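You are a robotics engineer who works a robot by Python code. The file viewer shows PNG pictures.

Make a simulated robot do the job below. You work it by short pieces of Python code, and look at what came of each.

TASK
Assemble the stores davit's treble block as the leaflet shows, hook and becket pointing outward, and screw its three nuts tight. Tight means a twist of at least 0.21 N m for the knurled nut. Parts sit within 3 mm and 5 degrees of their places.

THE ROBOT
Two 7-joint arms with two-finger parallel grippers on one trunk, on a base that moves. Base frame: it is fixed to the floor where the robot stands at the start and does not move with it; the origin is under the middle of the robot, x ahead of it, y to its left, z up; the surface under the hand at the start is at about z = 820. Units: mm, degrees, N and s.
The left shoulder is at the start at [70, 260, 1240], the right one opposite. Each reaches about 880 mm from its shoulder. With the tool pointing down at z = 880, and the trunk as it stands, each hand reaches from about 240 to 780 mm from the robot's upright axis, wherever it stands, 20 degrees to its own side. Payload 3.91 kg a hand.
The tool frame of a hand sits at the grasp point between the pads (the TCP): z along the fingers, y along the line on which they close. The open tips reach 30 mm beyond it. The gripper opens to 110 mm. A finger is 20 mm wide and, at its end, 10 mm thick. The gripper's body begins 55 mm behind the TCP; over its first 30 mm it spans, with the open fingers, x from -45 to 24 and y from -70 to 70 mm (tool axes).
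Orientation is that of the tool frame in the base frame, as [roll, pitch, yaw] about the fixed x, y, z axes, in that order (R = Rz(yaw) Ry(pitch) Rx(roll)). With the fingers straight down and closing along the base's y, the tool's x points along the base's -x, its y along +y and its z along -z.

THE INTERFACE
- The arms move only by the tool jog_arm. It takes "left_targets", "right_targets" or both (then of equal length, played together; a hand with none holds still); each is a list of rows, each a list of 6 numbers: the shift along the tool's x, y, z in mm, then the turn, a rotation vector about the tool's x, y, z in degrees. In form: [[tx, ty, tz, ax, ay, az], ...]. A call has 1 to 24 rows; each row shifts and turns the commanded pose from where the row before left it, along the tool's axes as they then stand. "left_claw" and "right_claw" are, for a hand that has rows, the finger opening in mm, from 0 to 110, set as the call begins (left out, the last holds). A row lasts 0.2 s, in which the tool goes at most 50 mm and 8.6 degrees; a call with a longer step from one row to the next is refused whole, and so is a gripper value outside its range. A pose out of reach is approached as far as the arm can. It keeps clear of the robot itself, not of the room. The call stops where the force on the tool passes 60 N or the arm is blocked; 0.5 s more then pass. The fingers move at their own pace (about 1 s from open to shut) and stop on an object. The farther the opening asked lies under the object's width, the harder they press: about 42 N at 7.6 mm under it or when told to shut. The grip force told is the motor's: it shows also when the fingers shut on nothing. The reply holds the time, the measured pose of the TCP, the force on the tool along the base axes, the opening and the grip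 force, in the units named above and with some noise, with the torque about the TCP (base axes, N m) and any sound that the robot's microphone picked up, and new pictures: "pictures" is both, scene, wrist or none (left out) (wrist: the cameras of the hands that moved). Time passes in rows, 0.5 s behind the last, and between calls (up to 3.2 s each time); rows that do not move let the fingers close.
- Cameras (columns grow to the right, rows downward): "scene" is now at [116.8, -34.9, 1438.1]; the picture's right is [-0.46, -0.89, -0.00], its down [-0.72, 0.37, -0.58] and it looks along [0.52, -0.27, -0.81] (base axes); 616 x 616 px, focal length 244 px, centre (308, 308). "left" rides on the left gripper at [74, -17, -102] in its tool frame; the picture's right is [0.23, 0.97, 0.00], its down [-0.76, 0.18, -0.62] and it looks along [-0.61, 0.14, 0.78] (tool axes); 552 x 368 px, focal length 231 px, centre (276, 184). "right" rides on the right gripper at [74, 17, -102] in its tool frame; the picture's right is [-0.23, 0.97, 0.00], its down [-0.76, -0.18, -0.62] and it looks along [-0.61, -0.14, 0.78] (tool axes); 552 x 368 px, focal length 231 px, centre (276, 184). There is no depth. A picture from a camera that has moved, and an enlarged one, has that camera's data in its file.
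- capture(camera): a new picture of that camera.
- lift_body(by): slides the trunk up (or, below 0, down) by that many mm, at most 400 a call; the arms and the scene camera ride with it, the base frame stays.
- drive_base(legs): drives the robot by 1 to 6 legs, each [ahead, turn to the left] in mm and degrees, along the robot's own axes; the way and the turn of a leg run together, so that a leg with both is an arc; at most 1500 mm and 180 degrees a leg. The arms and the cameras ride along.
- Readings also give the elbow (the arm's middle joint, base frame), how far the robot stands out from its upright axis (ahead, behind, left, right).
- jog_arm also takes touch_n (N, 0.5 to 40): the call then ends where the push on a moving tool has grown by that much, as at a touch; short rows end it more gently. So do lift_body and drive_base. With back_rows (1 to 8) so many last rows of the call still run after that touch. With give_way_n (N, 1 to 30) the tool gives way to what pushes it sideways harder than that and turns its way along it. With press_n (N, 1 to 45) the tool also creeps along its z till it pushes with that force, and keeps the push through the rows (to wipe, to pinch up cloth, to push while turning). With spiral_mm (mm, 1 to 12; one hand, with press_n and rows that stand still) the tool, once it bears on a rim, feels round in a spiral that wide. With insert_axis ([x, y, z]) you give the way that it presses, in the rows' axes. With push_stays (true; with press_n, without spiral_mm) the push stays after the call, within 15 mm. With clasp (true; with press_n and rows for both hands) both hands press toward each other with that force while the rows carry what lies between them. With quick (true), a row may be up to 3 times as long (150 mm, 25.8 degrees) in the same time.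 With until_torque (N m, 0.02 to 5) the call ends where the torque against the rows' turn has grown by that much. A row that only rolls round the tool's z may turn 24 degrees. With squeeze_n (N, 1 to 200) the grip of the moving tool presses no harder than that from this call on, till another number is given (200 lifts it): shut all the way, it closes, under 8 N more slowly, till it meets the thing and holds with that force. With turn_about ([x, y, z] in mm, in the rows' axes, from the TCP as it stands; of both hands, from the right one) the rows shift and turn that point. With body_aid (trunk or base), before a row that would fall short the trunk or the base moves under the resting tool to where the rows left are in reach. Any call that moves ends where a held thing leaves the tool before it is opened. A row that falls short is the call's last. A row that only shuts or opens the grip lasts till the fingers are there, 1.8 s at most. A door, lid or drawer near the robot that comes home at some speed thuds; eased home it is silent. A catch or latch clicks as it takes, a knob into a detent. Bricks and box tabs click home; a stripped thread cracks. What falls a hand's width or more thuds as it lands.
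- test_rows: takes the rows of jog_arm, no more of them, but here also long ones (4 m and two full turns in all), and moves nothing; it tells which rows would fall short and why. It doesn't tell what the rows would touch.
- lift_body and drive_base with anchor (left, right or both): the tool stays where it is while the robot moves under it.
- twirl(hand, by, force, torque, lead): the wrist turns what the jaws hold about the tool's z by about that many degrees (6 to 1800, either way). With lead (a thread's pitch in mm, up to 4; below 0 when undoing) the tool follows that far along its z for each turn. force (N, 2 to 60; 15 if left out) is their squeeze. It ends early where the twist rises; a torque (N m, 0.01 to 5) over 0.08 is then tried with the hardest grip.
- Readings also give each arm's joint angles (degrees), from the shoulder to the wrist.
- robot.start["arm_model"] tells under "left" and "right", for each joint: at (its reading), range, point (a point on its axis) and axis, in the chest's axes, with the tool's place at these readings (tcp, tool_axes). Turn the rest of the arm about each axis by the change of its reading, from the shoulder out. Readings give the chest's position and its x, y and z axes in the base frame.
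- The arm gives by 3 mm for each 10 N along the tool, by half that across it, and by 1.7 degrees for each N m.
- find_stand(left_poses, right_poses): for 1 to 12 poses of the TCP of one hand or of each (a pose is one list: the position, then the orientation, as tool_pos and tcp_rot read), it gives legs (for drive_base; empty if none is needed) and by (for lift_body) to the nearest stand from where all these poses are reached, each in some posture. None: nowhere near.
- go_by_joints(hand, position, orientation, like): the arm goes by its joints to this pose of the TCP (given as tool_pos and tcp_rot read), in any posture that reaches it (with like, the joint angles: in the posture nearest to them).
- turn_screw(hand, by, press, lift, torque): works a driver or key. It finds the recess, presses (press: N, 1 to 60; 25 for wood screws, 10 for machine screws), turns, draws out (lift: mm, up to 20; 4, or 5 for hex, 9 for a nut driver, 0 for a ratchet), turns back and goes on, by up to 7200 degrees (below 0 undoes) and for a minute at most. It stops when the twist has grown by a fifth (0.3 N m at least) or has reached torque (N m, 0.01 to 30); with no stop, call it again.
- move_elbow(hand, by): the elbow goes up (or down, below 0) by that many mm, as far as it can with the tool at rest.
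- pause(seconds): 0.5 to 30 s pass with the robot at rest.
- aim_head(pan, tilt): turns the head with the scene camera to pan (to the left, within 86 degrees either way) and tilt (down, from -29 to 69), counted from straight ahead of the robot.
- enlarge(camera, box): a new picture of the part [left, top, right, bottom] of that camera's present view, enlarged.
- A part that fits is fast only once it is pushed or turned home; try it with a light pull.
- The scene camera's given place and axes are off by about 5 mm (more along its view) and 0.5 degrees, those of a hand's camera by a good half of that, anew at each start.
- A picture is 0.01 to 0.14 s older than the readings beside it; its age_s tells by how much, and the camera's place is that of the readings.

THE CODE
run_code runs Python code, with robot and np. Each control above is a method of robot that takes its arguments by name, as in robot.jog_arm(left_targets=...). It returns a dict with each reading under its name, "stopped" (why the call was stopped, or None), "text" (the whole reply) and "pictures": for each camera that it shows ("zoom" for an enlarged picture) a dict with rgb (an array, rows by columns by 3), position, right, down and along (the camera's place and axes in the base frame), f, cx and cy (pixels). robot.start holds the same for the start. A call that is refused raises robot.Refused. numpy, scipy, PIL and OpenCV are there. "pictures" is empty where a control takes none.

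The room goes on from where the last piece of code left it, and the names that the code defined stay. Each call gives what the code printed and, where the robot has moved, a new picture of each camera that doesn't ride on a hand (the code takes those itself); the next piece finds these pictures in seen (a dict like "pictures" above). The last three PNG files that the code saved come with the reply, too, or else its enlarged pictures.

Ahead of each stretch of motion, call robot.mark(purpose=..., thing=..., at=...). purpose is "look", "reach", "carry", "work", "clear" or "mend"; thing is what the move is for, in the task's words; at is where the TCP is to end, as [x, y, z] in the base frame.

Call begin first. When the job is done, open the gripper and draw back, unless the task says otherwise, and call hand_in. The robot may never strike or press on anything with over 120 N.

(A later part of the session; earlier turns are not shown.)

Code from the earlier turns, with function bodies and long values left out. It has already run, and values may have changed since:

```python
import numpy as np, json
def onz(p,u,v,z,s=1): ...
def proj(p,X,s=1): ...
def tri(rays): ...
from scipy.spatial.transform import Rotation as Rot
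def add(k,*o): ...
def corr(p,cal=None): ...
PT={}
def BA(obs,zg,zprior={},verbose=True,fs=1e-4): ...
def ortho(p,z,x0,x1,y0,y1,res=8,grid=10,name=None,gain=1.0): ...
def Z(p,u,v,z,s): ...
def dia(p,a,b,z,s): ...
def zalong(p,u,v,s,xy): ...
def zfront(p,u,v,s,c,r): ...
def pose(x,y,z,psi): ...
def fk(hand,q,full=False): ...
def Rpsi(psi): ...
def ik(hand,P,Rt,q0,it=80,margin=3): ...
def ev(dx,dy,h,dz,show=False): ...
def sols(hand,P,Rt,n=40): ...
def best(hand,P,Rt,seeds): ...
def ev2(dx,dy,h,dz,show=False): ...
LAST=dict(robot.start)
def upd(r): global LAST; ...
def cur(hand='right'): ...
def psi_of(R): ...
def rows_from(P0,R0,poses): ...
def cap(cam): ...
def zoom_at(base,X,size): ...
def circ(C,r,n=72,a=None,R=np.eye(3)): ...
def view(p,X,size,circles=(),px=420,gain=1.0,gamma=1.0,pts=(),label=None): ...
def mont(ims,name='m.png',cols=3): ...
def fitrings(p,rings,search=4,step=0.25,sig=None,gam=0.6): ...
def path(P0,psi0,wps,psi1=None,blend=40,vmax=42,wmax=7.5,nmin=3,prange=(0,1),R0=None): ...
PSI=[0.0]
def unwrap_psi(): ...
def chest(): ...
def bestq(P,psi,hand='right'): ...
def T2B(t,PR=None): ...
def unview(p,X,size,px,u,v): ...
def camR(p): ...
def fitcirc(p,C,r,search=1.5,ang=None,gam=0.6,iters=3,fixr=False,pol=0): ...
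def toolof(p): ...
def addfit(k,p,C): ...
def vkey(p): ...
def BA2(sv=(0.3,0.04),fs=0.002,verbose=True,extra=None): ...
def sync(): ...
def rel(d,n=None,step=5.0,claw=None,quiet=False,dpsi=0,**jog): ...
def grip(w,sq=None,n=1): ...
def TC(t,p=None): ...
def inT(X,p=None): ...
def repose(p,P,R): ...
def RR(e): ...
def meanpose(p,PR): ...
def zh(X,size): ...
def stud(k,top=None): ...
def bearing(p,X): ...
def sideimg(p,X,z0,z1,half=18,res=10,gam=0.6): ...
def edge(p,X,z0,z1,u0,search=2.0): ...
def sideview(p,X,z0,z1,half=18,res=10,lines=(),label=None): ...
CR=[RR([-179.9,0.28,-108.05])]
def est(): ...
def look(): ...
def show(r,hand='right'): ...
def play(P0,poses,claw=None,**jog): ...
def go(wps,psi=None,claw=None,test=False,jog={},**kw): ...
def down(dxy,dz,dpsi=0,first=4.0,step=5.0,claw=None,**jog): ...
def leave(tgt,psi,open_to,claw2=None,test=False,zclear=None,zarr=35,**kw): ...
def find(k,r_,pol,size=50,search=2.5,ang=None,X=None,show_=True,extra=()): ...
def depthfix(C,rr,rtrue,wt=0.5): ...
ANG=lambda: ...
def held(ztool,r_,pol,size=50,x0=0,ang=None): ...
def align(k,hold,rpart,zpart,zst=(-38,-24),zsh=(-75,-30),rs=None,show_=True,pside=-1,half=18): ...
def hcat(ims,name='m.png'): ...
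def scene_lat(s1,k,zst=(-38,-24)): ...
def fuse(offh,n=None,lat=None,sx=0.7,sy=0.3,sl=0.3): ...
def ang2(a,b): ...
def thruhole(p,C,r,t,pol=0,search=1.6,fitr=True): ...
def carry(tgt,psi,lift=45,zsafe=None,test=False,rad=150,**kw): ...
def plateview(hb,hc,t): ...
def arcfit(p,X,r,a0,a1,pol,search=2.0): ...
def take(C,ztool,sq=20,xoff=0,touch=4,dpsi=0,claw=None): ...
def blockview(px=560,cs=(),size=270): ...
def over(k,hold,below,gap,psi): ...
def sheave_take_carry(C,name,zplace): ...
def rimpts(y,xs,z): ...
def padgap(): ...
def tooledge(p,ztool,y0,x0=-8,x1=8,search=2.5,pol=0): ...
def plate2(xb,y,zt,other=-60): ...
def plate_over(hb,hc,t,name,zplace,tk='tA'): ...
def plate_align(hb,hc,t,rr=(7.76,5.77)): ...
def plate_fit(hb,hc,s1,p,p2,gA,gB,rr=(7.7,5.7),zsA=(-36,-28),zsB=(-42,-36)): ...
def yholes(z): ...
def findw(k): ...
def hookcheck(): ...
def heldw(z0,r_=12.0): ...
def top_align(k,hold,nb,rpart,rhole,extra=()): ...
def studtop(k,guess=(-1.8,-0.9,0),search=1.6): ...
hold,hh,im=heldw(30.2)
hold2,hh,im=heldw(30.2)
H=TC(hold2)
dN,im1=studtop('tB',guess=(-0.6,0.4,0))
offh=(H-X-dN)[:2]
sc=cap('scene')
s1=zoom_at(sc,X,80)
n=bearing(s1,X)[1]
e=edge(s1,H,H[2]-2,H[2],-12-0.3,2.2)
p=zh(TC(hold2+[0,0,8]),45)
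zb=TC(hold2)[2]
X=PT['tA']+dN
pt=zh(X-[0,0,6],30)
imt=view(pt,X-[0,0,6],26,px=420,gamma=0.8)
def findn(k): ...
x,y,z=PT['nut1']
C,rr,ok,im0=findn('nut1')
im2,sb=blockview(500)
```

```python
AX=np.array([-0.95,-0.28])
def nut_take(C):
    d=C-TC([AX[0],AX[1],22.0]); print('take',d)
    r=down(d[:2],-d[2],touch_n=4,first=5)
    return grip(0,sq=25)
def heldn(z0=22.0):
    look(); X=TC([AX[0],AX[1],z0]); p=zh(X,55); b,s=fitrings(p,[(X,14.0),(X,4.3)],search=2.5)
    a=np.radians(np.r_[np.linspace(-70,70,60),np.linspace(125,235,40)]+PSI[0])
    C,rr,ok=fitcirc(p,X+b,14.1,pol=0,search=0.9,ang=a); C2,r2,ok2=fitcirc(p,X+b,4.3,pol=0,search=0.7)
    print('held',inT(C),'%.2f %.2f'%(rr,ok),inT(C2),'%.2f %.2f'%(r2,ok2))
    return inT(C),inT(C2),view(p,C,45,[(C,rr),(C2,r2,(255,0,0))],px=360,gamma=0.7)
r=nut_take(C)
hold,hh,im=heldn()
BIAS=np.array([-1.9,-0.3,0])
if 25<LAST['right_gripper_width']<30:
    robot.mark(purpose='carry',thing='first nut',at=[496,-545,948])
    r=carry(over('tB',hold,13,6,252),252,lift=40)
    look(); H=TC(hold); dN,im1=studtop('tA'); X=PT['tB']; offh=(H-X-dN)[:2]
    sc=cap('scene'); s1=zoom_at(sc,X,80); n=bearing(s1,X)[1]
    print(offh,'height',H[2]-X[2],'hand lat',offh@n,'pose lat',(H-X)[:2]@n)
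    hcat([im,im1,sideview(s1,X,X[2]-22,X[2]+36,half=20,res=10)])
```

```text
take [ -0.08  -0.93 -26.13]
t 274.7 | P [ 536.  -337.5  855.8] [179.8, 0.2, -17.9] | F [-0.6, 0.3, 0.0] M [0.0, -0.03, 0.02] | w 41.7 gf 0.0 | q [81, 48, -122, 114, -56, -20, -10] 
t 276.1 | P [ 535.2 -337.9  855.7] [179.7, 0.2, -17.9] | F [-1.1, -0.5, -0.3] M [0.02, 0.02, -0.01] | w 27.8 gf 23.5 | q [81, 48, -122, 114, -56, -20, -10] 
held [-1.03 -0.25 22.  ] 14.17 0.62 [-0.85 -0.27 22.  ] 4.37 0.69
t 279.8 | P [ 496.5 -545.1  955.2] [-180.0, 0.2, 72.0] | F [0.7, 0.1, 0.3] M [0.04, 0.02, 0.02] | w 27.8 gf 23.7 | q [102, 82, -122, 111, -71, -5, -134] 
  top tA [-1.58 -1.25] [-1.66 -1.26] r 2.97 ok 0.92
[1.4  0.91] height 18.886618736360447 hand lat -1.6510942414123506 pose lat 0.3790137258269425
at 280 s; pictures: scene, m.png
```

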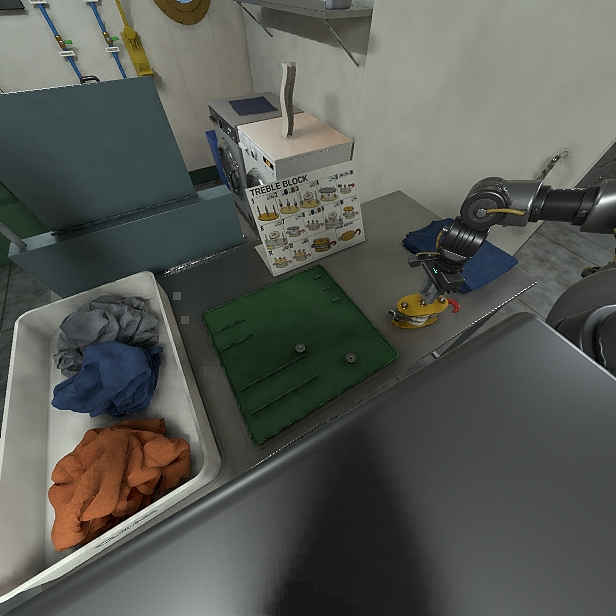

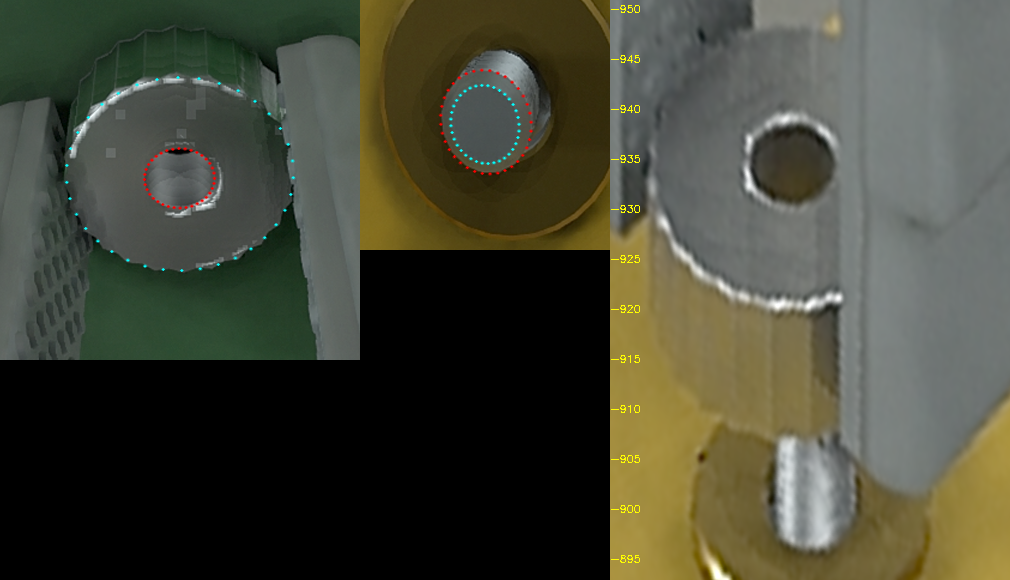

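```python
off=fuse(np.r_[offh,0],n,-2.2)
r=down(-off,11,first=3,step=2,touch_n=3)
def nutstate(k,nb,g=(-1.8,-1.0,0)):
    look(); H=TC(hold); X=PT[k]; ims=[]
    if nb:
        dN,im1=studtop(nb,guess=g); print('off by neighbour',(H-X-dN)[:2])
    print('nut top over stud top',H[2]-X[2])
    sc=cap('scene'); s1=zoom_at(sc,X,80)
    return [view(zh(TC(hold),55),TC(hold),50,[(H,14.15)],px=360,gamma=0.7),sideview(s1,X,X[2]-25,X[2]+30,half=20,res=8)]
hcat(nutstate('tB','tA'))
```

```text
lateral by hand -1.65 by scene -2.20
  hand [1.4  0.91] fused [1.65 1.35]
t 281.2 | P [ 495.9 -545.5  944.6] [-180.0, 0.2, 71.9] | F [-1.4, -0.3, -0.4] M [-0.01, 0.01, -0.02] | w 27.8 gf 23.9 | q [101, 82, -122, 111, -69, -6, -134] 
  top tA [-1.73 -0.73] [-1.82 -0.72] r 2.96 ok 0.97
off by neighbour [ 0.2  -0.22]
nut top over stud top 7.376865050704168
at 281 s; pictures: scene, m.png
```

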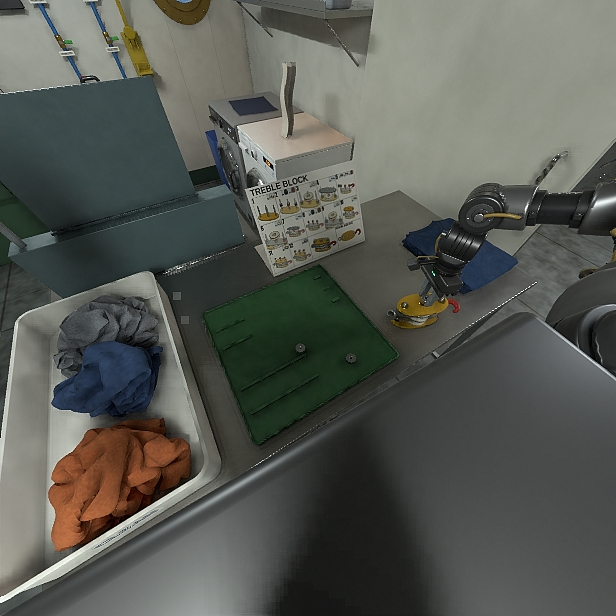

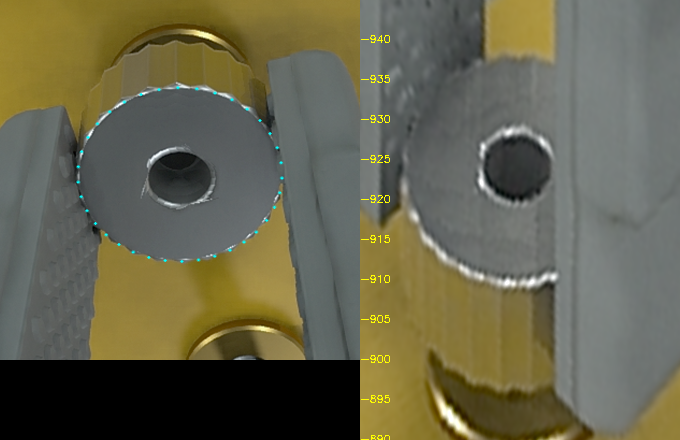

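```python
robot.mark(purpose='carry',thing='first nut',at=[496,-545,941])
r=down([0,0],9,first=1.5,step=1.5,touch_n=3)
hcat(nutstate('tB','tA'))
```

```text
t 282.6 | P [ 493.9 -545.   940.3] [-179.9, 0.2, 72.0] | F [-0.1, 0.5, -0.1] M [0.01, 0.06, 0.06] | w 27.4 gf 23.1 | q [100, 82, -122, 110, -68, -6, -135] STOP: stopped in row 4 (right hand): the force on the tool changed by as much as was asked; the commanded pose now l
  top tA [-2.57 -0.45] [-2.63 -0.46] r 2.97 ok 0.91
off by neighbour [-0.2  -0.46]
nut top over stud top 3.8985332673946687
at 283 s; pictures: scene, m.png
```

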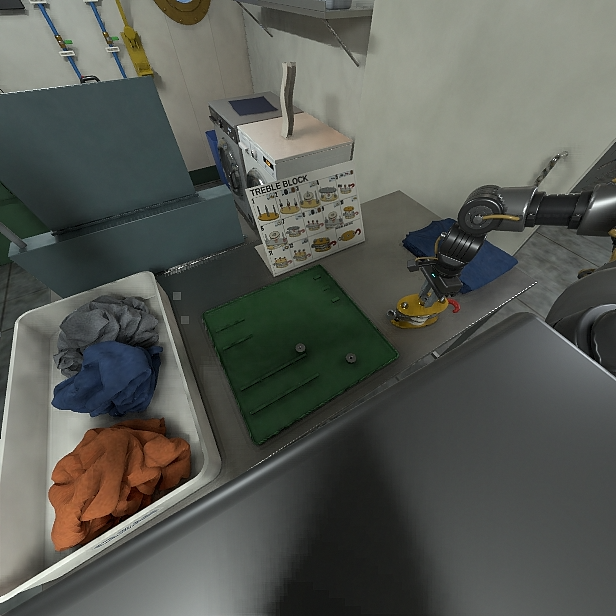

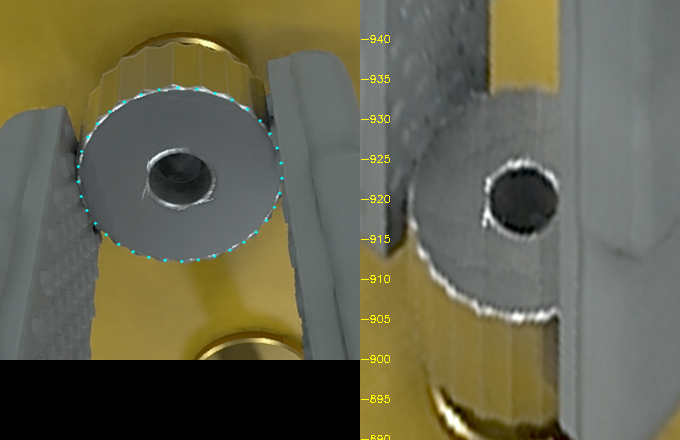

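```python
robot.mark(purpose='work',thing='first nut, screw down',at=[495,-545,935])
r=upd(robot.twirl(hand='right',by=720,force=15,torque=0.3,lead=1.25)); show(r); print({k:v for k,v in r.items() if not k.startswith(('left','right','chest','text','pictures','head','stands','trunk','robot'))})
def resync():
    look(); p=psi_of(est()[1]); q7=LAST['right_joint angles'][6]; ref=252-(q7+135)
    PSI[0]=p+360*np.round((ref-p)/360); CR[0]=Rpsi(PSI[0]); print('psi',PSI[0],'est',est()[0])
resync()
def nutlook(k,z0=22):
    look(); X=TC([AX[0],AX[1],z0]); p=zh(X,55); b,s=fitrings(p,[(X,14.0),(X,4.3)],search=3)
    C,rr,ok=fitcirc(p,X+b,14.1,pol=0,search=0.9,ang=np.radians(np.r_[np.linspace(-70,70,60),np.linspace(110,250,50)]+PSI[0]))
    print('nut in tool',inT(C),'%.2f %.2f'%(rr,ok),'-> depth by size',inT(depthfix(C,rr,14.17,1)))
    sc=cap('scene'); s1=zoom_at(sc,PT[k],80)
    return [view(p,C,50,[(C,rr)],px=360,gamma=0.7),sideview(s1,PT[k],PT[k][2]-28,PT[k][2]+22,half=20,res=8)]
ims=nutlook('tB'); im2,sb=blockview(400,cs=stud('tA')[:1]+stud('tC')[:1]); hcat(ims+[im2])
```

```text
t 322.9 | P [ 494.5 -545.1  936.9] [-179.9, -0.1, -108.3] | F [0.3, 0.2, 0.4] M [0.01, -0.01, -0.02] | w 43.5 gf 0.0 | q [43, 82, -58, 109, -78, -10, 42] 
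    ['fingers rolled: 720.0', 'strokes: 5']
{'stopped': None, 'time_s': 322.9, 'fingers rolled': 720.0, 'strokes': 5}
psi 71.79032432040663 est [ 494.1  -545.02  937.37]
nut in tool [-1.35 -1.21 22.  ] 14.33 0.70 -> depth by size [-0.53 -1.02 20.69]
at 323 s; pictures: scene, m.png
```

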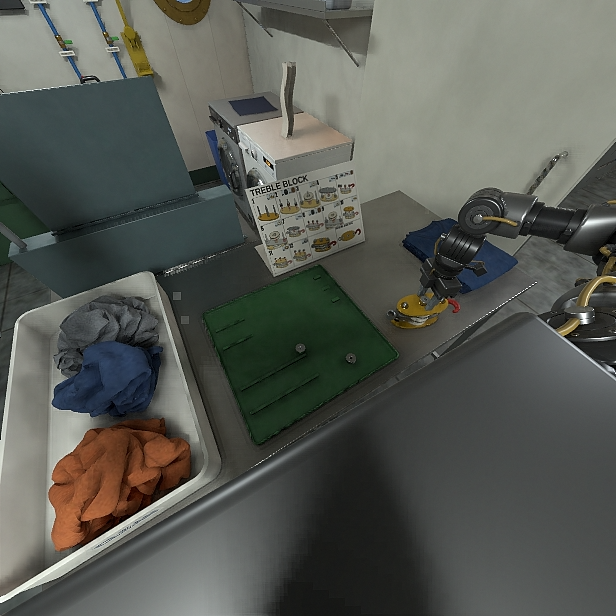

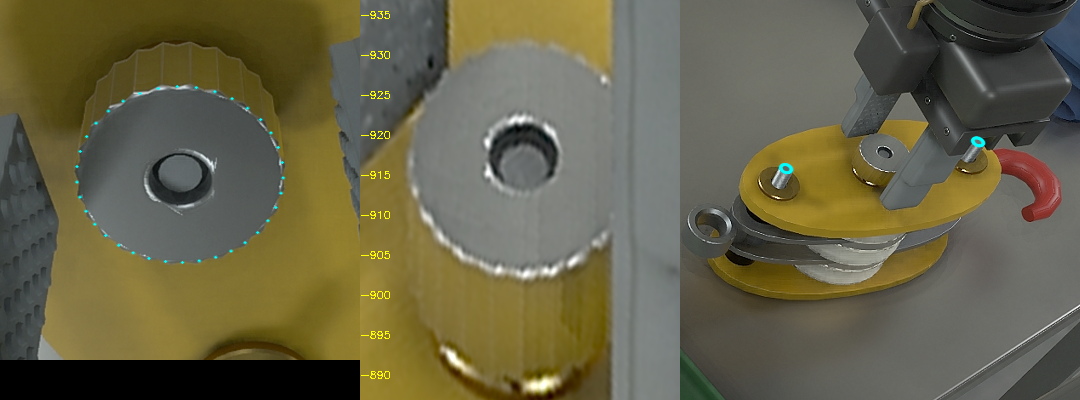

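```python
r=upd(robot.twirl(hand='right',by=1800,force=15,torque=0.3,lead=1.25)); show(r)
resync(); ims=nutlook('tB'); im2,sb=blockview(400,cs=stud('tA')[:1]+stud('tC')[:1]); hcat(ims+[im2])
```

```text
t 384.0 | P [ 496.8 -547.2  932.5] [179.8, -0.9, 119.3] | F [0.1, -0.6, -0.1] M [0.05, 0.01, 0.0] | w 42.3 gf 0.0 | q [26, 79, -37, 107, -83, -10, 172] 
    ['fingers rolled: 830.0', 'strokes: 7']
psi -60.75163792097962 est [ 496.91 -547.61  932.82]
nut in tool [-1.23 -0.68 21.99] 14.36 0.71 -> depth by size [-0.23 -0.45 20.39]
at 384 s; pictures: scene, m.png
```

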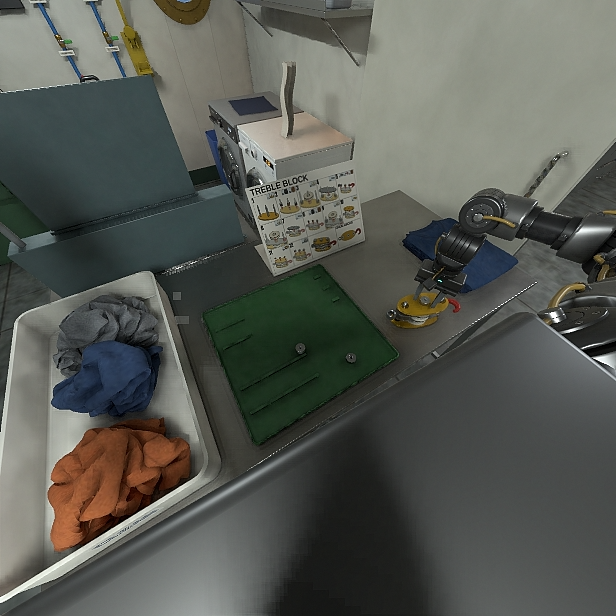

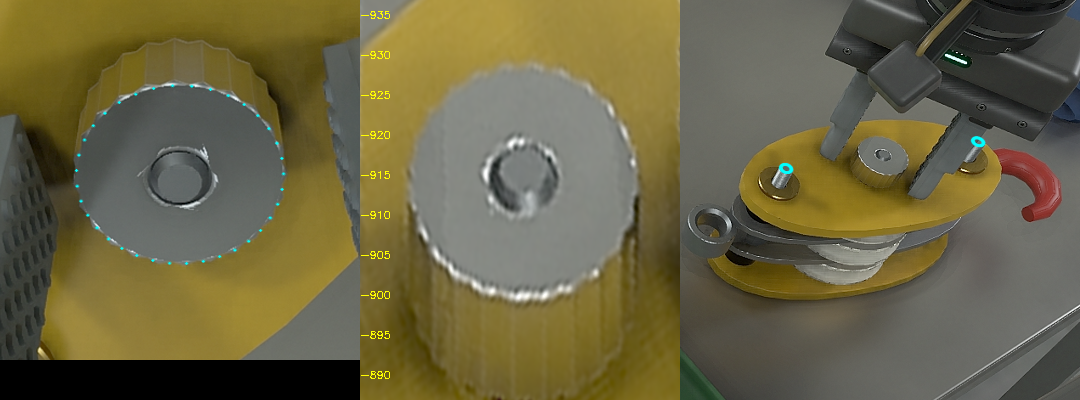

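```python
print(r['text']); print({k:v for k,v in r.items() if k not in('text','pictures')}.keys())
```

```text
time_s: 384.0
left_tool_pos: [548.8, 300.0, 1238.8]
left_tcp_rot: [-179.9, -0.2, -125.0]
left_wrist_force: [0.3, -0.8, -0.5]
left_mean force: [0.09, 0.2, -0.11]
left_moment: [-0.03, 0.0, -0.01]
left_gripper_width: 110.0
left_finger_force: 0.0
left_joint angles: [146.3, 42.5, -124.1, 128.2, -71.2, 35.4, -135.5]
left_elbow: [397.3, 497.1, 1533.6]
right_tool_pos: [496.8, -547.2, 932.5]
right_tcp_rot: [179.8, -0.9, 119.3]
right_wrist_force: [0.1, -0.6, -0.1]
right_mean force: [0.07, -0.05, 0.24]
right_moment: [0.05, 0.01, 0.0]
right_gripper_width: 42.3
right_finger_force: 0.0
right_joint angles: [26.9, 79.6, -37.2, 107.3, -83.2, -10.9, 172.9]
right_elbow: [279.3, -628.0, 1233.8]
trunk travel left (down, up): [-808.0, 132.0]
robot x, y, heading: [149.1, 1.3, -0.3]
stands out: [464.0, 284.0, 576.0, 700.0]
chest position: [147.6, -0.3, 1297.2]
chest axes: [[1.0, 0.0001, -0.0001], [-0.0001, 1.0, 0.0001], [0.0001, -0.0001, 1.0]]
head pan, tilt: [-27.4, 54.2]
fingers rolled: 830.0
strokes: 7
dict_keys(['stopped', 'time_s', 'left_tool_pos', 'left_tcp_rot', 'left_wrist_force', 'left_mean force', 'left_moment', 'left_gripper_width', 'left_finger_force', 'left_joint angles', 'left_elbow', 'right_tool_pos', 'right_tcp_rot', 'right_wrist_force', 'right_mean force', 'right_moment', 'right_gripper_width', 'right_finger_force', 'right_joint angles', 'right_elbow', 'trunk travel left (down, up)', 'robot x, y, heading', 'stands out', 'chest position', 'chest axes', 'head pan, tilt', 'fingers rolled', 'strokes'])
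at 384 s; pictures: none, as the robot has not moved
```

```python
robot.mark(purpose='work',thing='first nut, check and tighten',at=[496,-546,934])
n_=4; rows=[[0,0,-0.3,0,0,-20]]*n_
print(robot.test_rows(right_targets=rows)['text'])
r=upd(robot.jog_arm(right_targets=rows,right_claw=38)); show(r); print(r['right_elbow'])
resync(); ims=nutlook('tB',21); hcat(ims)
```

```text
every row is in reach
t 385.2 | P [ 496.4 -546.6  935.2] [178.9, 0.2, -160.6] | F [0.3, 0.2, 0.1] M [-0.02, -0.01, -0.01] | w 38.4 gf 0.0 | q [32, 81, -44, 107, -81, -9, 93] 
[280.4, -631.4, 1242.2]
psi 19.395763417615886 est [ 495.97 -546.71  934.99]
nut in tool [-0.95  1.4  21.03] 14.06 0.70 -> depth by size [-1.56  1.27 22.01]
at 385 s; pictures: scene, m.png
```

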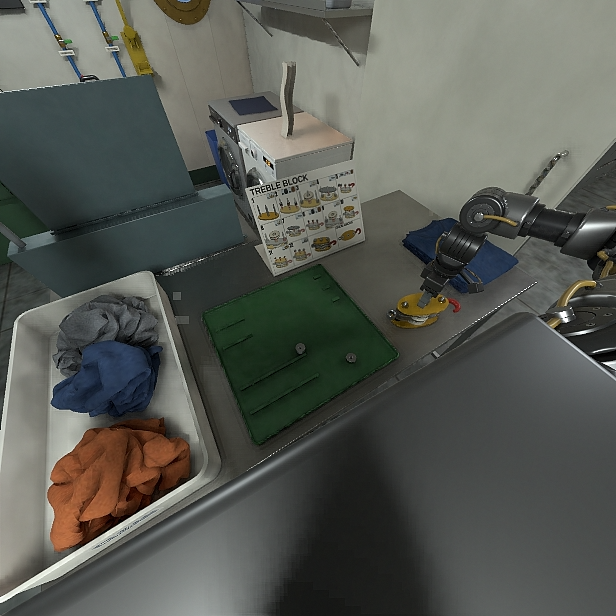

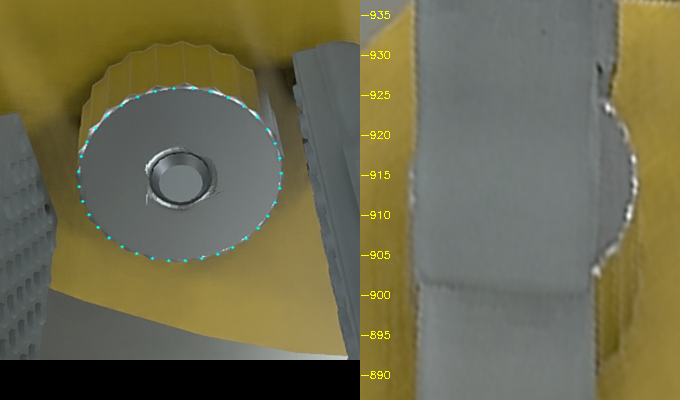

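```python
def centre_on(Nt,ztool,claw=None,dpsi=0,n=2):
    P,R=est(); N=P+R@np.array(Nt); Rv=Rpsi(PSI[0]+dpsi); Pt=N-Rv@np.array([AX[0],AX[1],ztool]); print('shift',Pt-P)
    from scipy.spatial.transform import Slerp
    sl=Slerp([0,1],Rot.from_matrix([CR[0],Rv])); PSI[0]+=dpsi
    return play(P,[(P+(Pt-P)*(i+1)/n,sl((i+1)/n).as_matrix()) for i in range(n)],claw)
CR[0]=est()[1]
r=centre_on([-1.3,1.3,21.6],21.8)
r=grip(0,sq=200)
def torque_turn(lim,step=1.5,n=24):
    p0=psi_of(cur()[1]); m0=LAST['right_moment'][2]
    r=upd(robot.jog_arm(right_targets=[[0,0,step*1.25/360,0,0,step]]*n,until_torque=lim)); show(r)
    print('turned',(p0-psi_of(cur()[1])+180)%360-180,'Mz before',m0); return r
r=torque_turn(0.3); print(r['text'].split('head pan')[1])
```

```text
shift [-0.3   2.02  0.23]
t 385.8 | P [ 495.4 -546.5  934. ] [-180.0, 0.2, -160.7] | F [-0.4, -0.9, -0.3] M [0.02, 0.03, -0.02] | w 38.4 gf 0.0 | q [32, 80, -44, 108, -81, -11, 94] 
t 386.6 | P [ 495.6 -545.6  936. ] [-179.9, 0.2, -160.7] | F [0.5, -0.4, 1.2] M [-0.01, 0.01, 0.0] | w 27.8 gf 41.7 | q [32, 81, -44, 109, -81, -11, 94] 
t 387.5 | P [ 495.9 -545.5  936. ] [-179.8, -0.2, -161.7] | F [-0.3, 0.0, 0.7] M [0.05, -0.01, -0.16] | w 27.8 gf 41.3 | q [33, 80, -44, 108, -82, -11, 95] STOP: stopped in row 3 (right hand): the torque grew by the amount asked; the commanded pose is now the measured one
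turned 1.0 Mz before 0.0
, tilt: [-27.4, 54.2]
stopped in row 3 (right hand): the torque grew by the amount asked; the commanded pose is now the measured one
at 388 s; pictures: scene
```

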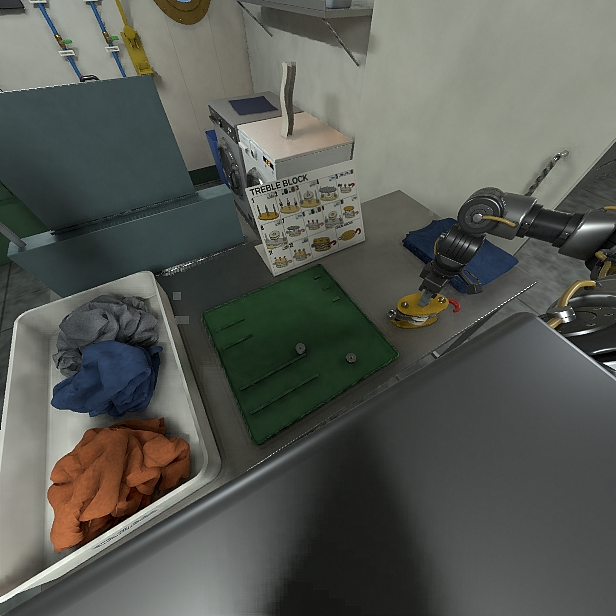

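```python
resync(); CR[0]=cur()[1]
x,y,z=PT['nut2']
robot.mark(purpose='reach',thing='second nut',at=[x,y,z+22])
leave([x,y,z+47],135,42,wmax=8.3,test=True)
```

```text
psi 18.26784009458513 est [ 496.16 -545.26  935.25]
18 every row is in reach
at 388 s; pictures: scene
```

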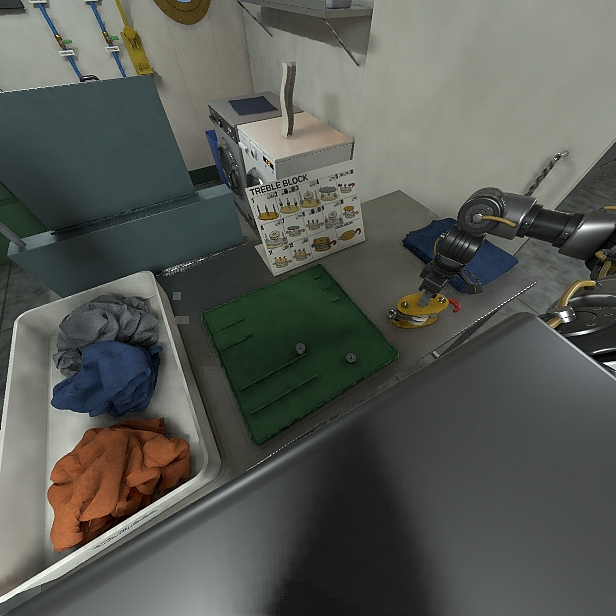

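```python
r=leave([x,y,z+47],135,42,wmax=8.3)
C,rr,ok,im0=findn('nut2'); im2,sb=blockview(420,cs=stud('tA')[:1]+stud('tC')[:1])
if ok>0.4 and abs(rr-14.17)<0.35 and np.abs(inT(C)[:2]).max()<5:
    r=nut_take(depthfix(C,rr,14.17,0.5))
    hold,hh,im=heldn()
    if 25<LAST['right_gripper_width']<30:
        robot.mark(purpose='carry',thing='second nut',at=[515,-488,941])
        r=carry(over('tA',hold,14,6,252),252,lift=40,wmax=8.3)
        look(); H=TC(hold); X=PT['tA']; sc=cap('scene'); s1=zoom_at(sc,X,80); n=bearing(s1,X)[1]; z2=zh(X-[0,0,5],70); n2=bearing(z2,X)[1]
        print('height',H[2]-X[2],'pose off',(H-X)[:2],'pose lat scene',(H-X)[:2]@n,'hand',(H-X)[:2]@n2,n,n2)
        hcat([im2,sideview(s1,X,X[2]-22,X[2]+30,half=20,res=10),view(z2,X,60,[(H,14.15),(X+[-1.8,-1,-14.5],12,(255,0,0))],px=420,gamma=0.7)])
else: hcat([im0,im2])
```

```text
t 392.1 | P [ 466.4 -276.3  883.3] [179.9, -0.1, -44.8] | F [0.3, -0.1, 0.6] M [0.0, 0.02, 0.0] | w 41.7 gf 0.1 | q [80, 41, -119, 133, -67, -29, 42] 
nut2 [ 0.64 -0.44 47.72] 14.156216580816137 0.6555555555555556 [ 0.58 -0.25 47.72] 4.332141825893892 0.8444444444444444
take [  1.24  -1.1  -25.79]
t 393.7 | P [ 468.4 -277.6  856.2] [179.9, 0.0, -44.8] | F [-0.3, 0.2, 0.9] M [0.03, 0.0, -0.01] | w 41.7 gf 0.0 | q [76, 42, -119, 129, -65, -31, 37] 
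t 394.9 | P [ 468.1 -277.3  856.1] [179.8, -0.2, -44.8] | F [0.0, -0.6, 0.0] M [0.0, -0.01, -0.02] | w 28.0 gf 24.8 | q [76, 41, -119, 129, -65, -31, 37] 
held [-1.96 -0.13 22.  ] 14.34 0.64 [-2.01 -0.35 21.99] 4.43 0.68
t 398.9 | P [ 517.4 -487.6  956.4] [179.8, 0.0, 72.3] | F [0.2, -0.2, 0.3] M [0.02, -0.04, -0.01] | w 28.0 gf 24.3 | q [94, 76, -113, 117, -72, -8, -122] 
height 19.45846348967484 pose off [ 0.66 -1.29] pose lat scene 0.033954114052118484 hand -1.2261549898302175 [-0.88 -0.48] [-0.86  0.51]
at 399 s; pictures: scene, m.png
```

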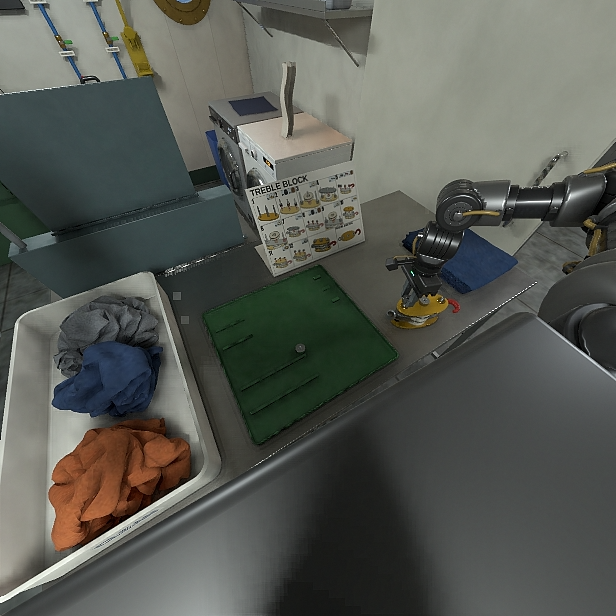

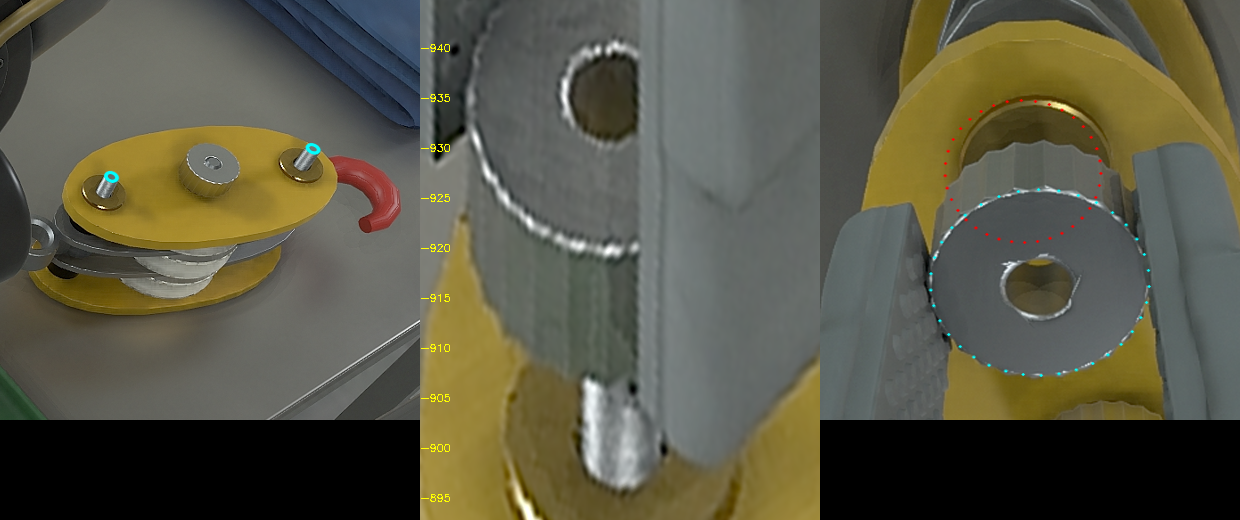

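```python
W0=X+[-0.5,-1.3,0]; W0[2]=898.2
Cw,rw,ok=fitcirc(z2,W0,12.0,pol=1,search=2.0,ang=np.radians(np.linspace(-5,135,60)),fixr=True); print(Cw-X,rw,ok)
hold=inT(depthfix(TC(hold),14.34,14.17,1)); H=TC(hold); print(hold)
offh=(H-Cw)[:2]; print('by washer',offh,'lat hand',offh@n2,'lat scene pred',offh@n)
off=np.linalg.solve(np.array([n,n2]),[-0.95,offh@n2]); print(off)
hcat([view(z2,Cw,45,[(Cw,12,(255,0,0))],px=420,gamma=0.7)])
```

```text
[ -1.46  -2.8  -16.6 ] 12.0 0.38333333333333336
[-1.06  0.07 20.56]
by washer [2.58 2.31] lat hand -1.0378805002838218 lat scene pred -3.371235224261522
[ 1.14 -0.11]
at 399 s; pictures: m.png
```

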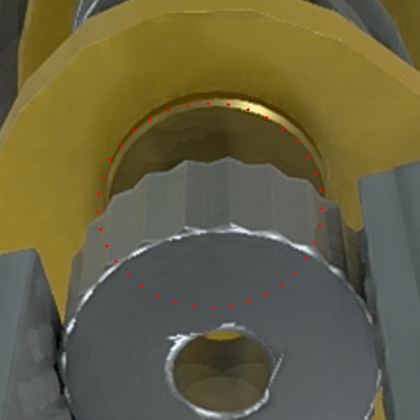

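```python
z0=est()[0][2]
r=down([-0.9,-0.3],18,first=3,step=2,touch_n=3); look(); trav=z0-est()[0][2]; print('travel',trav)
if 12.5<trav<17.5:
    robot.mark(purpose='work',thing='second nut, screw down',at=[515,-488,935])
    r=upd(robot.twirl(hand='right',by=1800,force=15,torque=0.3,lead=1.25)); show(r); print(r['text'].split('head pan')[1])
    resync(); ims=nutlook('tA',21); im2,sb=blockview(400,cs=stud('tC')[:1]); hcat(ims+[im2])
else: hcat(nutstate('tA',None))
```

```text
t 401.4 | P [ 514.8 -487.8  940.1] [179.8, 0.0, 72.3] | F [-0.6, 0.8, 1.0] M [0.0, 0.03, 0.0] | w 28.0 gf 24.1 | q [91, 75, -114, 116, -69, -9, -123] STOP: stopped in row 9 (right hand): the force on the tool changed by as much as was asked; the commanded pose now l
travel 16.49724814688875
t 460.8 | P [ 513.1 -490.2  936.3] [179.9, -0.5, 141.6] | F [0.8, 0.3, 1.2] M [-0.03, 0.01, 0.04] | w 43.1 gf 0.0 | q [57, 75, -72, 113, -80, -12, 164] 
    ['fingers rolled: 832.0', 'strokes: 8']
, tilt: [-27.4, 54.2]
fingers rolled: 832.0
strokes: 8
psi -38.486511575956655 est [ 513.43 -489.3   935.94]
nut in tool [-1.   -0.46 21.  ] 14.17 0.70 -> depth by size [-1.03 -0.47 21.04]
at 461 s; pictures: scene, m.png
```

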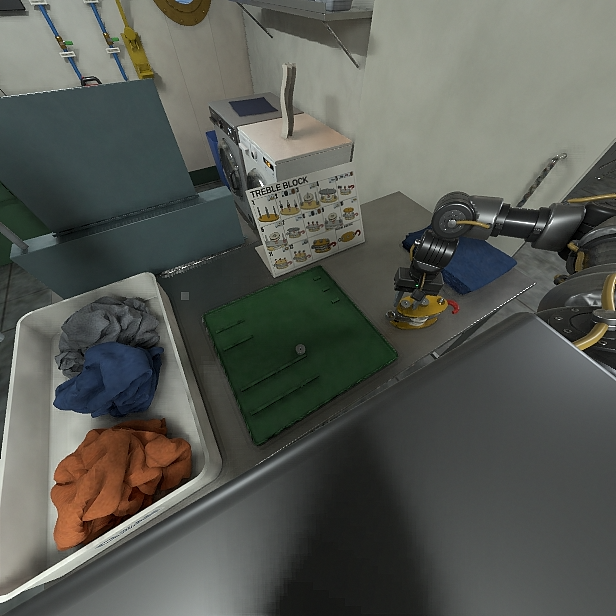

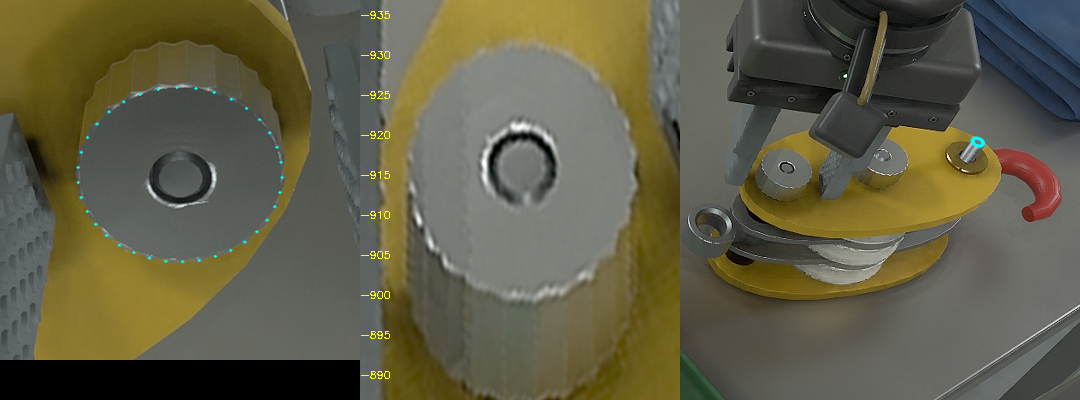

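```python
r=upd(robot.twirl(hand='right',by=720,force=15,torque=0.3,lead=1.25)); show(r); print(r['text'].split('head pan')[1])
resync(); ims=nutlook('tA',21); im2,sb=blockview(400,cs=stud('tC')[:1]); hcat(ims+[im2])
```

```text
t 524.8 | P [ 514.1 -488.9  933.3] [-179.9, -0.2, 140.8] | F [-0.2, 0.0, 1.4] M [-0.01, 0.0, -0.03] | w 44.4 gf 0.0 | q [47, 74, -60, 113, -83, -13, 164] 
    ['fingers rolled: 541.0', 'strokes: 8']
, tilt: [-27.4, 54.2]
fingers rolled: 541.0
strokes: 8
psi -39.22478238052232 est [ 513.55 -487.92  932.66]
nut in tool [-2.98 -0.61 20.99] 14.36 0.72 -> depth by size [-1.99 -0.39 19.43]
at 525 s; pictures: scene, m.png
```

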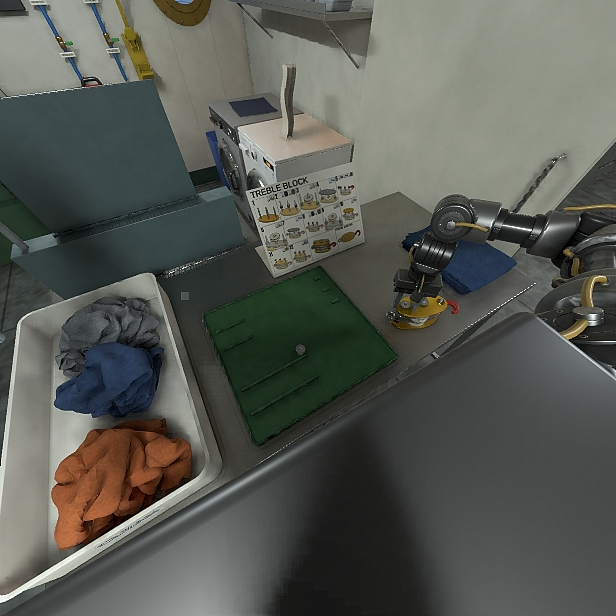

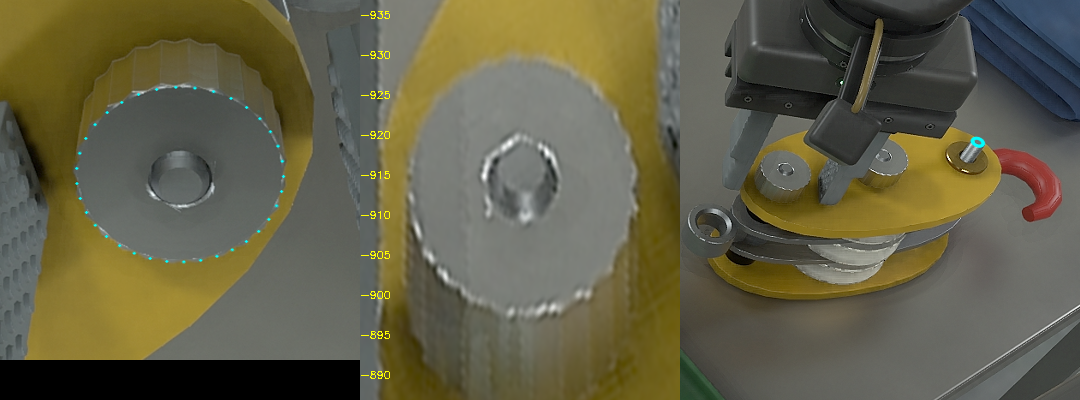

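```python
robot.mark(purpose='work',thing='second nut, check and tighten',at=[514,-488,935])
CR[0]=est()[1]
r=centre_on([-2.0,-0.4,19.4],21.5,claw=38,dpsi=64,n=8)
ims=nutlook('tA',21.5); hcat(ims)
```

```text
shift [ 0.23 -1.65  2.09]
t 526.8 | P [ 513.7 -489.7  935.2] [-180.0, 0.1, -155.3] | F [0.2, 0.1, 0.5] M [-0.01, 0.0, 0.01] | w 38.3 gf 0.0 | q [62, 76, -78, 114, -78, -11, 101] 
nut in tool [-0.6   0.96 21.5 ] 14.01 0.78 -> depth by size [-1.46  0.78 22.89]
at 527 s; pictures: scene, m.png
```

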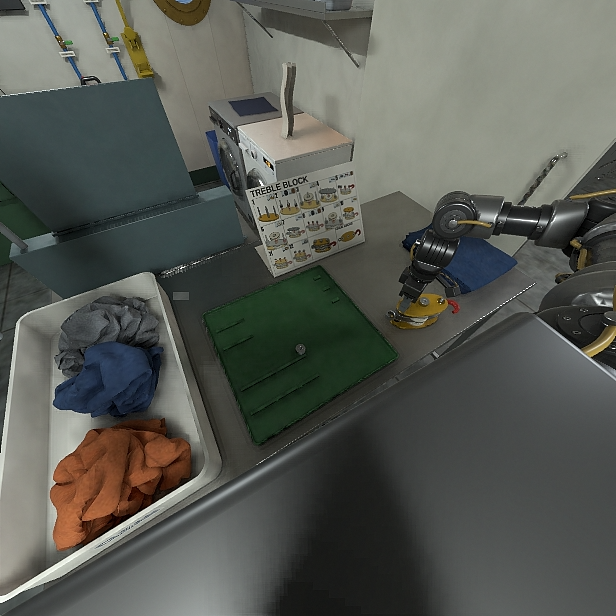

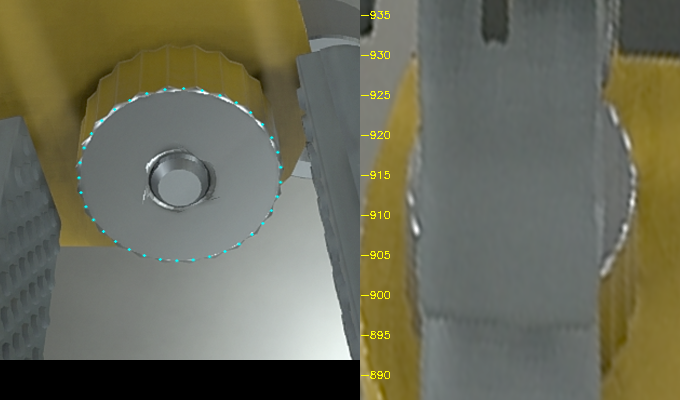

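```python
r=upd(robot.jog_arm(right_targets=[[-0.2,1.05,0.4,0,0,0],[0]*6],right_claw=0,squeeze_n=200)); show(r)
r=torque_turn(0.3,step=0.8)
r=upd(robot.pause(seconds=0.5)); show(r)
```

```text
t 527.2 | P [ 513.2 -489.6  933.8] [179.7, 0.0, -155.2] | F [-1.0, 1.1, 0.1] M [0.01, 0.03, 0.03] | w 27.4 gf 42.1 | q [62, 76, -78, 114, -78, -11, 101] 
t 532.4 | P [ 513.1 -489.4  933.7] [179.9, 0.3, -174.4] | F [0.7, 0.9, 0.5] M [-0.01, 0.02, 0.11] | w 27.3 gf 41.6 | q [61, 76, -77, 114, -78, -12, 120] 
turned 19.200000000000017 Mz before 0.03
t 532.9 | P [ 513.1 -489.4  933.7] [179.9, 0.3, -174.5] | F [-0.4, 0.4, 0.8] M [0.03, 0.01, 0.03] | w 27.3 gf 42.3 | q [61, 76, -77, 114, -78, -12, 120]
at 533 s; pictures: scene
```

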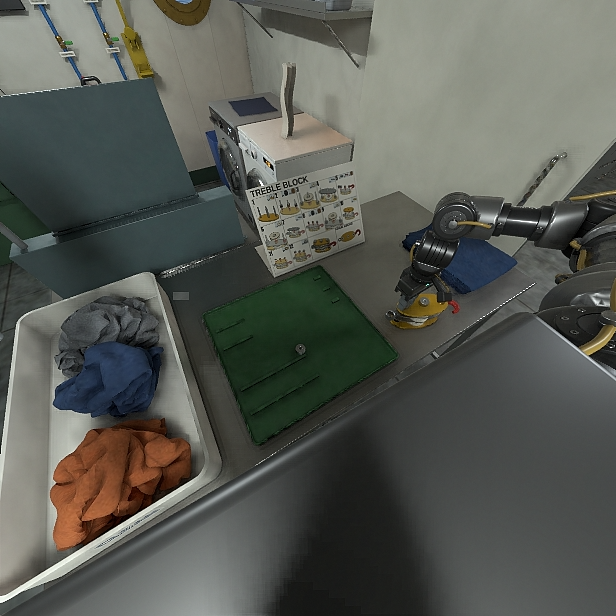

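```python
r=torque_turn(0.27,step=1.9)
sc=cap('scene'); im2,sb=blockview(420,cs=stud('tC')[:1]); hcat([im2])
```

```text
t 538.1 | P [ 513.2 -489.1  933.6] [-180.0, 0.3, 140.0] | F [1.3, 2.2, -0.5] M [0.03, -0.01, 0.13] | w 27.3 gf 41.8 | q [59, 76, -74, 114, -79, -12, 166] 
turned 45.5 Mz before 0.03
at 538 s; pictures: scene, m.png
```

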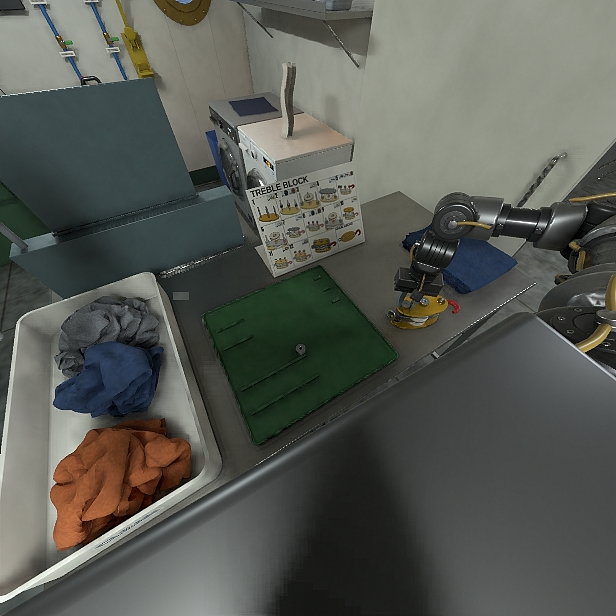

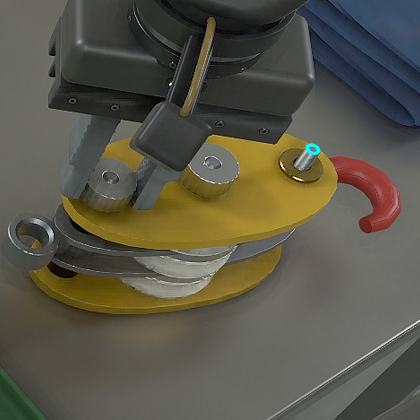

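```python
def regrip(back):
    n=int(np.ceil(back/24))
    r=upd(robot.jog_arm(right_targets=[[0]*6]+[[0,0,0,0,0,-back/n]]*n,right_claw=37)); show(r)
    return grip(0,sq=200)
r=regrip(192)
r=torque_turn(0.28,step=4)
```

```text
t 540.5 | P [ 512.9 -489.7  933.4] [-179.8, 0.1, -28.2] | F [-0.2, 1.1, -0.3] M [-0.02, 0.02, 0.01] | w 37.7 gf 0.0 | q [61, 76, -78, 113, -77, -12, -26] 
t 541.9 | P [ 513.3 -489.4  933.5] [-179.7, 0.1, -28.3] | F [0.6, 2.4, 0.5] M [0.02, 0.02, -0.04] | w 27.0 gf 42.0 | q [61, 76, -78, 113, -77, -12, -26] 
t 548.2 | P [ 514.6 -489.2  932.8] [-179.6, 0.2, -123.0] | F [1.9, -0.9, 1.1] M [-0.02, 0.02, -0.11] | w 26.7 gf 42.3 | q [60, 76, -77, 114, -77, -12, 68] STOP: stopped in row 24 (right hand): the torque grew by the amount asked; the commanded pose is now the measured on
turned 94.70000000000005 Mz before -0.04
at 548 s; pictures: scene
```

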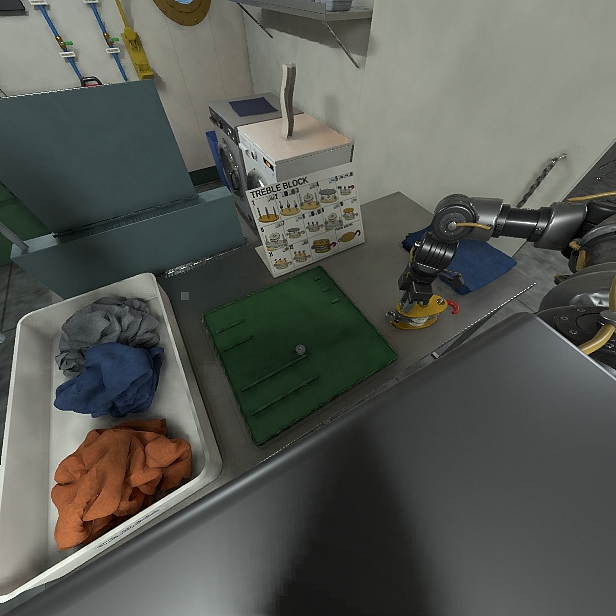

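```python
def hold_turn(deg,n,lim=0.6):
    p0=psi_of(cur()[1])
    r=upd(robot.jog_arm(right_targets=[[0,0,0,0,0,deg/n]]*n,until_torque=lim)); m=[r['right_moment'][2]]
    extra=r['text'].split('head pan')[1].split('\n')[1:]
    print('turned %.1f'%((p0-psi_of(cur()[1])+180)%360-180),'Mz',m,'F',r['right_wrist_force'],'q7',r['right_joint angles'][6],extra); return r
r=hold_turn(5,5)
r=upd(robot.pause(seconds=0.5)); show(r)
```

```text
turned 4.1 Mz [0.26] F [2.6, -1.3, 1.2] q7 73.1 []
t 550.4 | P [ 514.6 -489.2  932.8] [-179.6, 0.2, -127.5] | F [3.0, -0.7, 0.2] M [-0.01, 0.02, 0.14] | w 26.7 gf 42.4 | q [60, 76, -77, 114, -77, -13, 73]
at 550 s; pictures: scene
```

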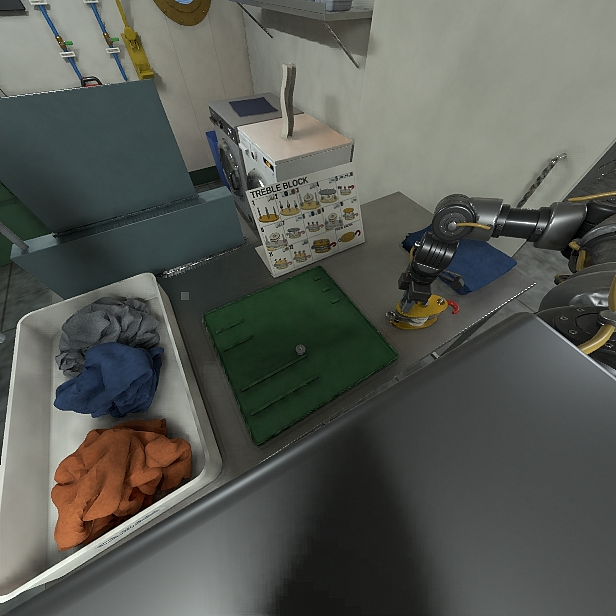

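```python
r=upd(robot.pause(seconds=0.5)); m0=r['right_moment'][2]; print(m0)
r=hold_turn(24,24,lim=max(0.2,0.37-m0))
im2,sb=blockview(420,cs=stud('tC')[:1]); hcat([im2])
```

```text
0.08
turned 23.1 Mz [0.32] F [0.1, 0.3, 0.5] q7 96.5 []
at 557 s; pictures: scene, m.png
```

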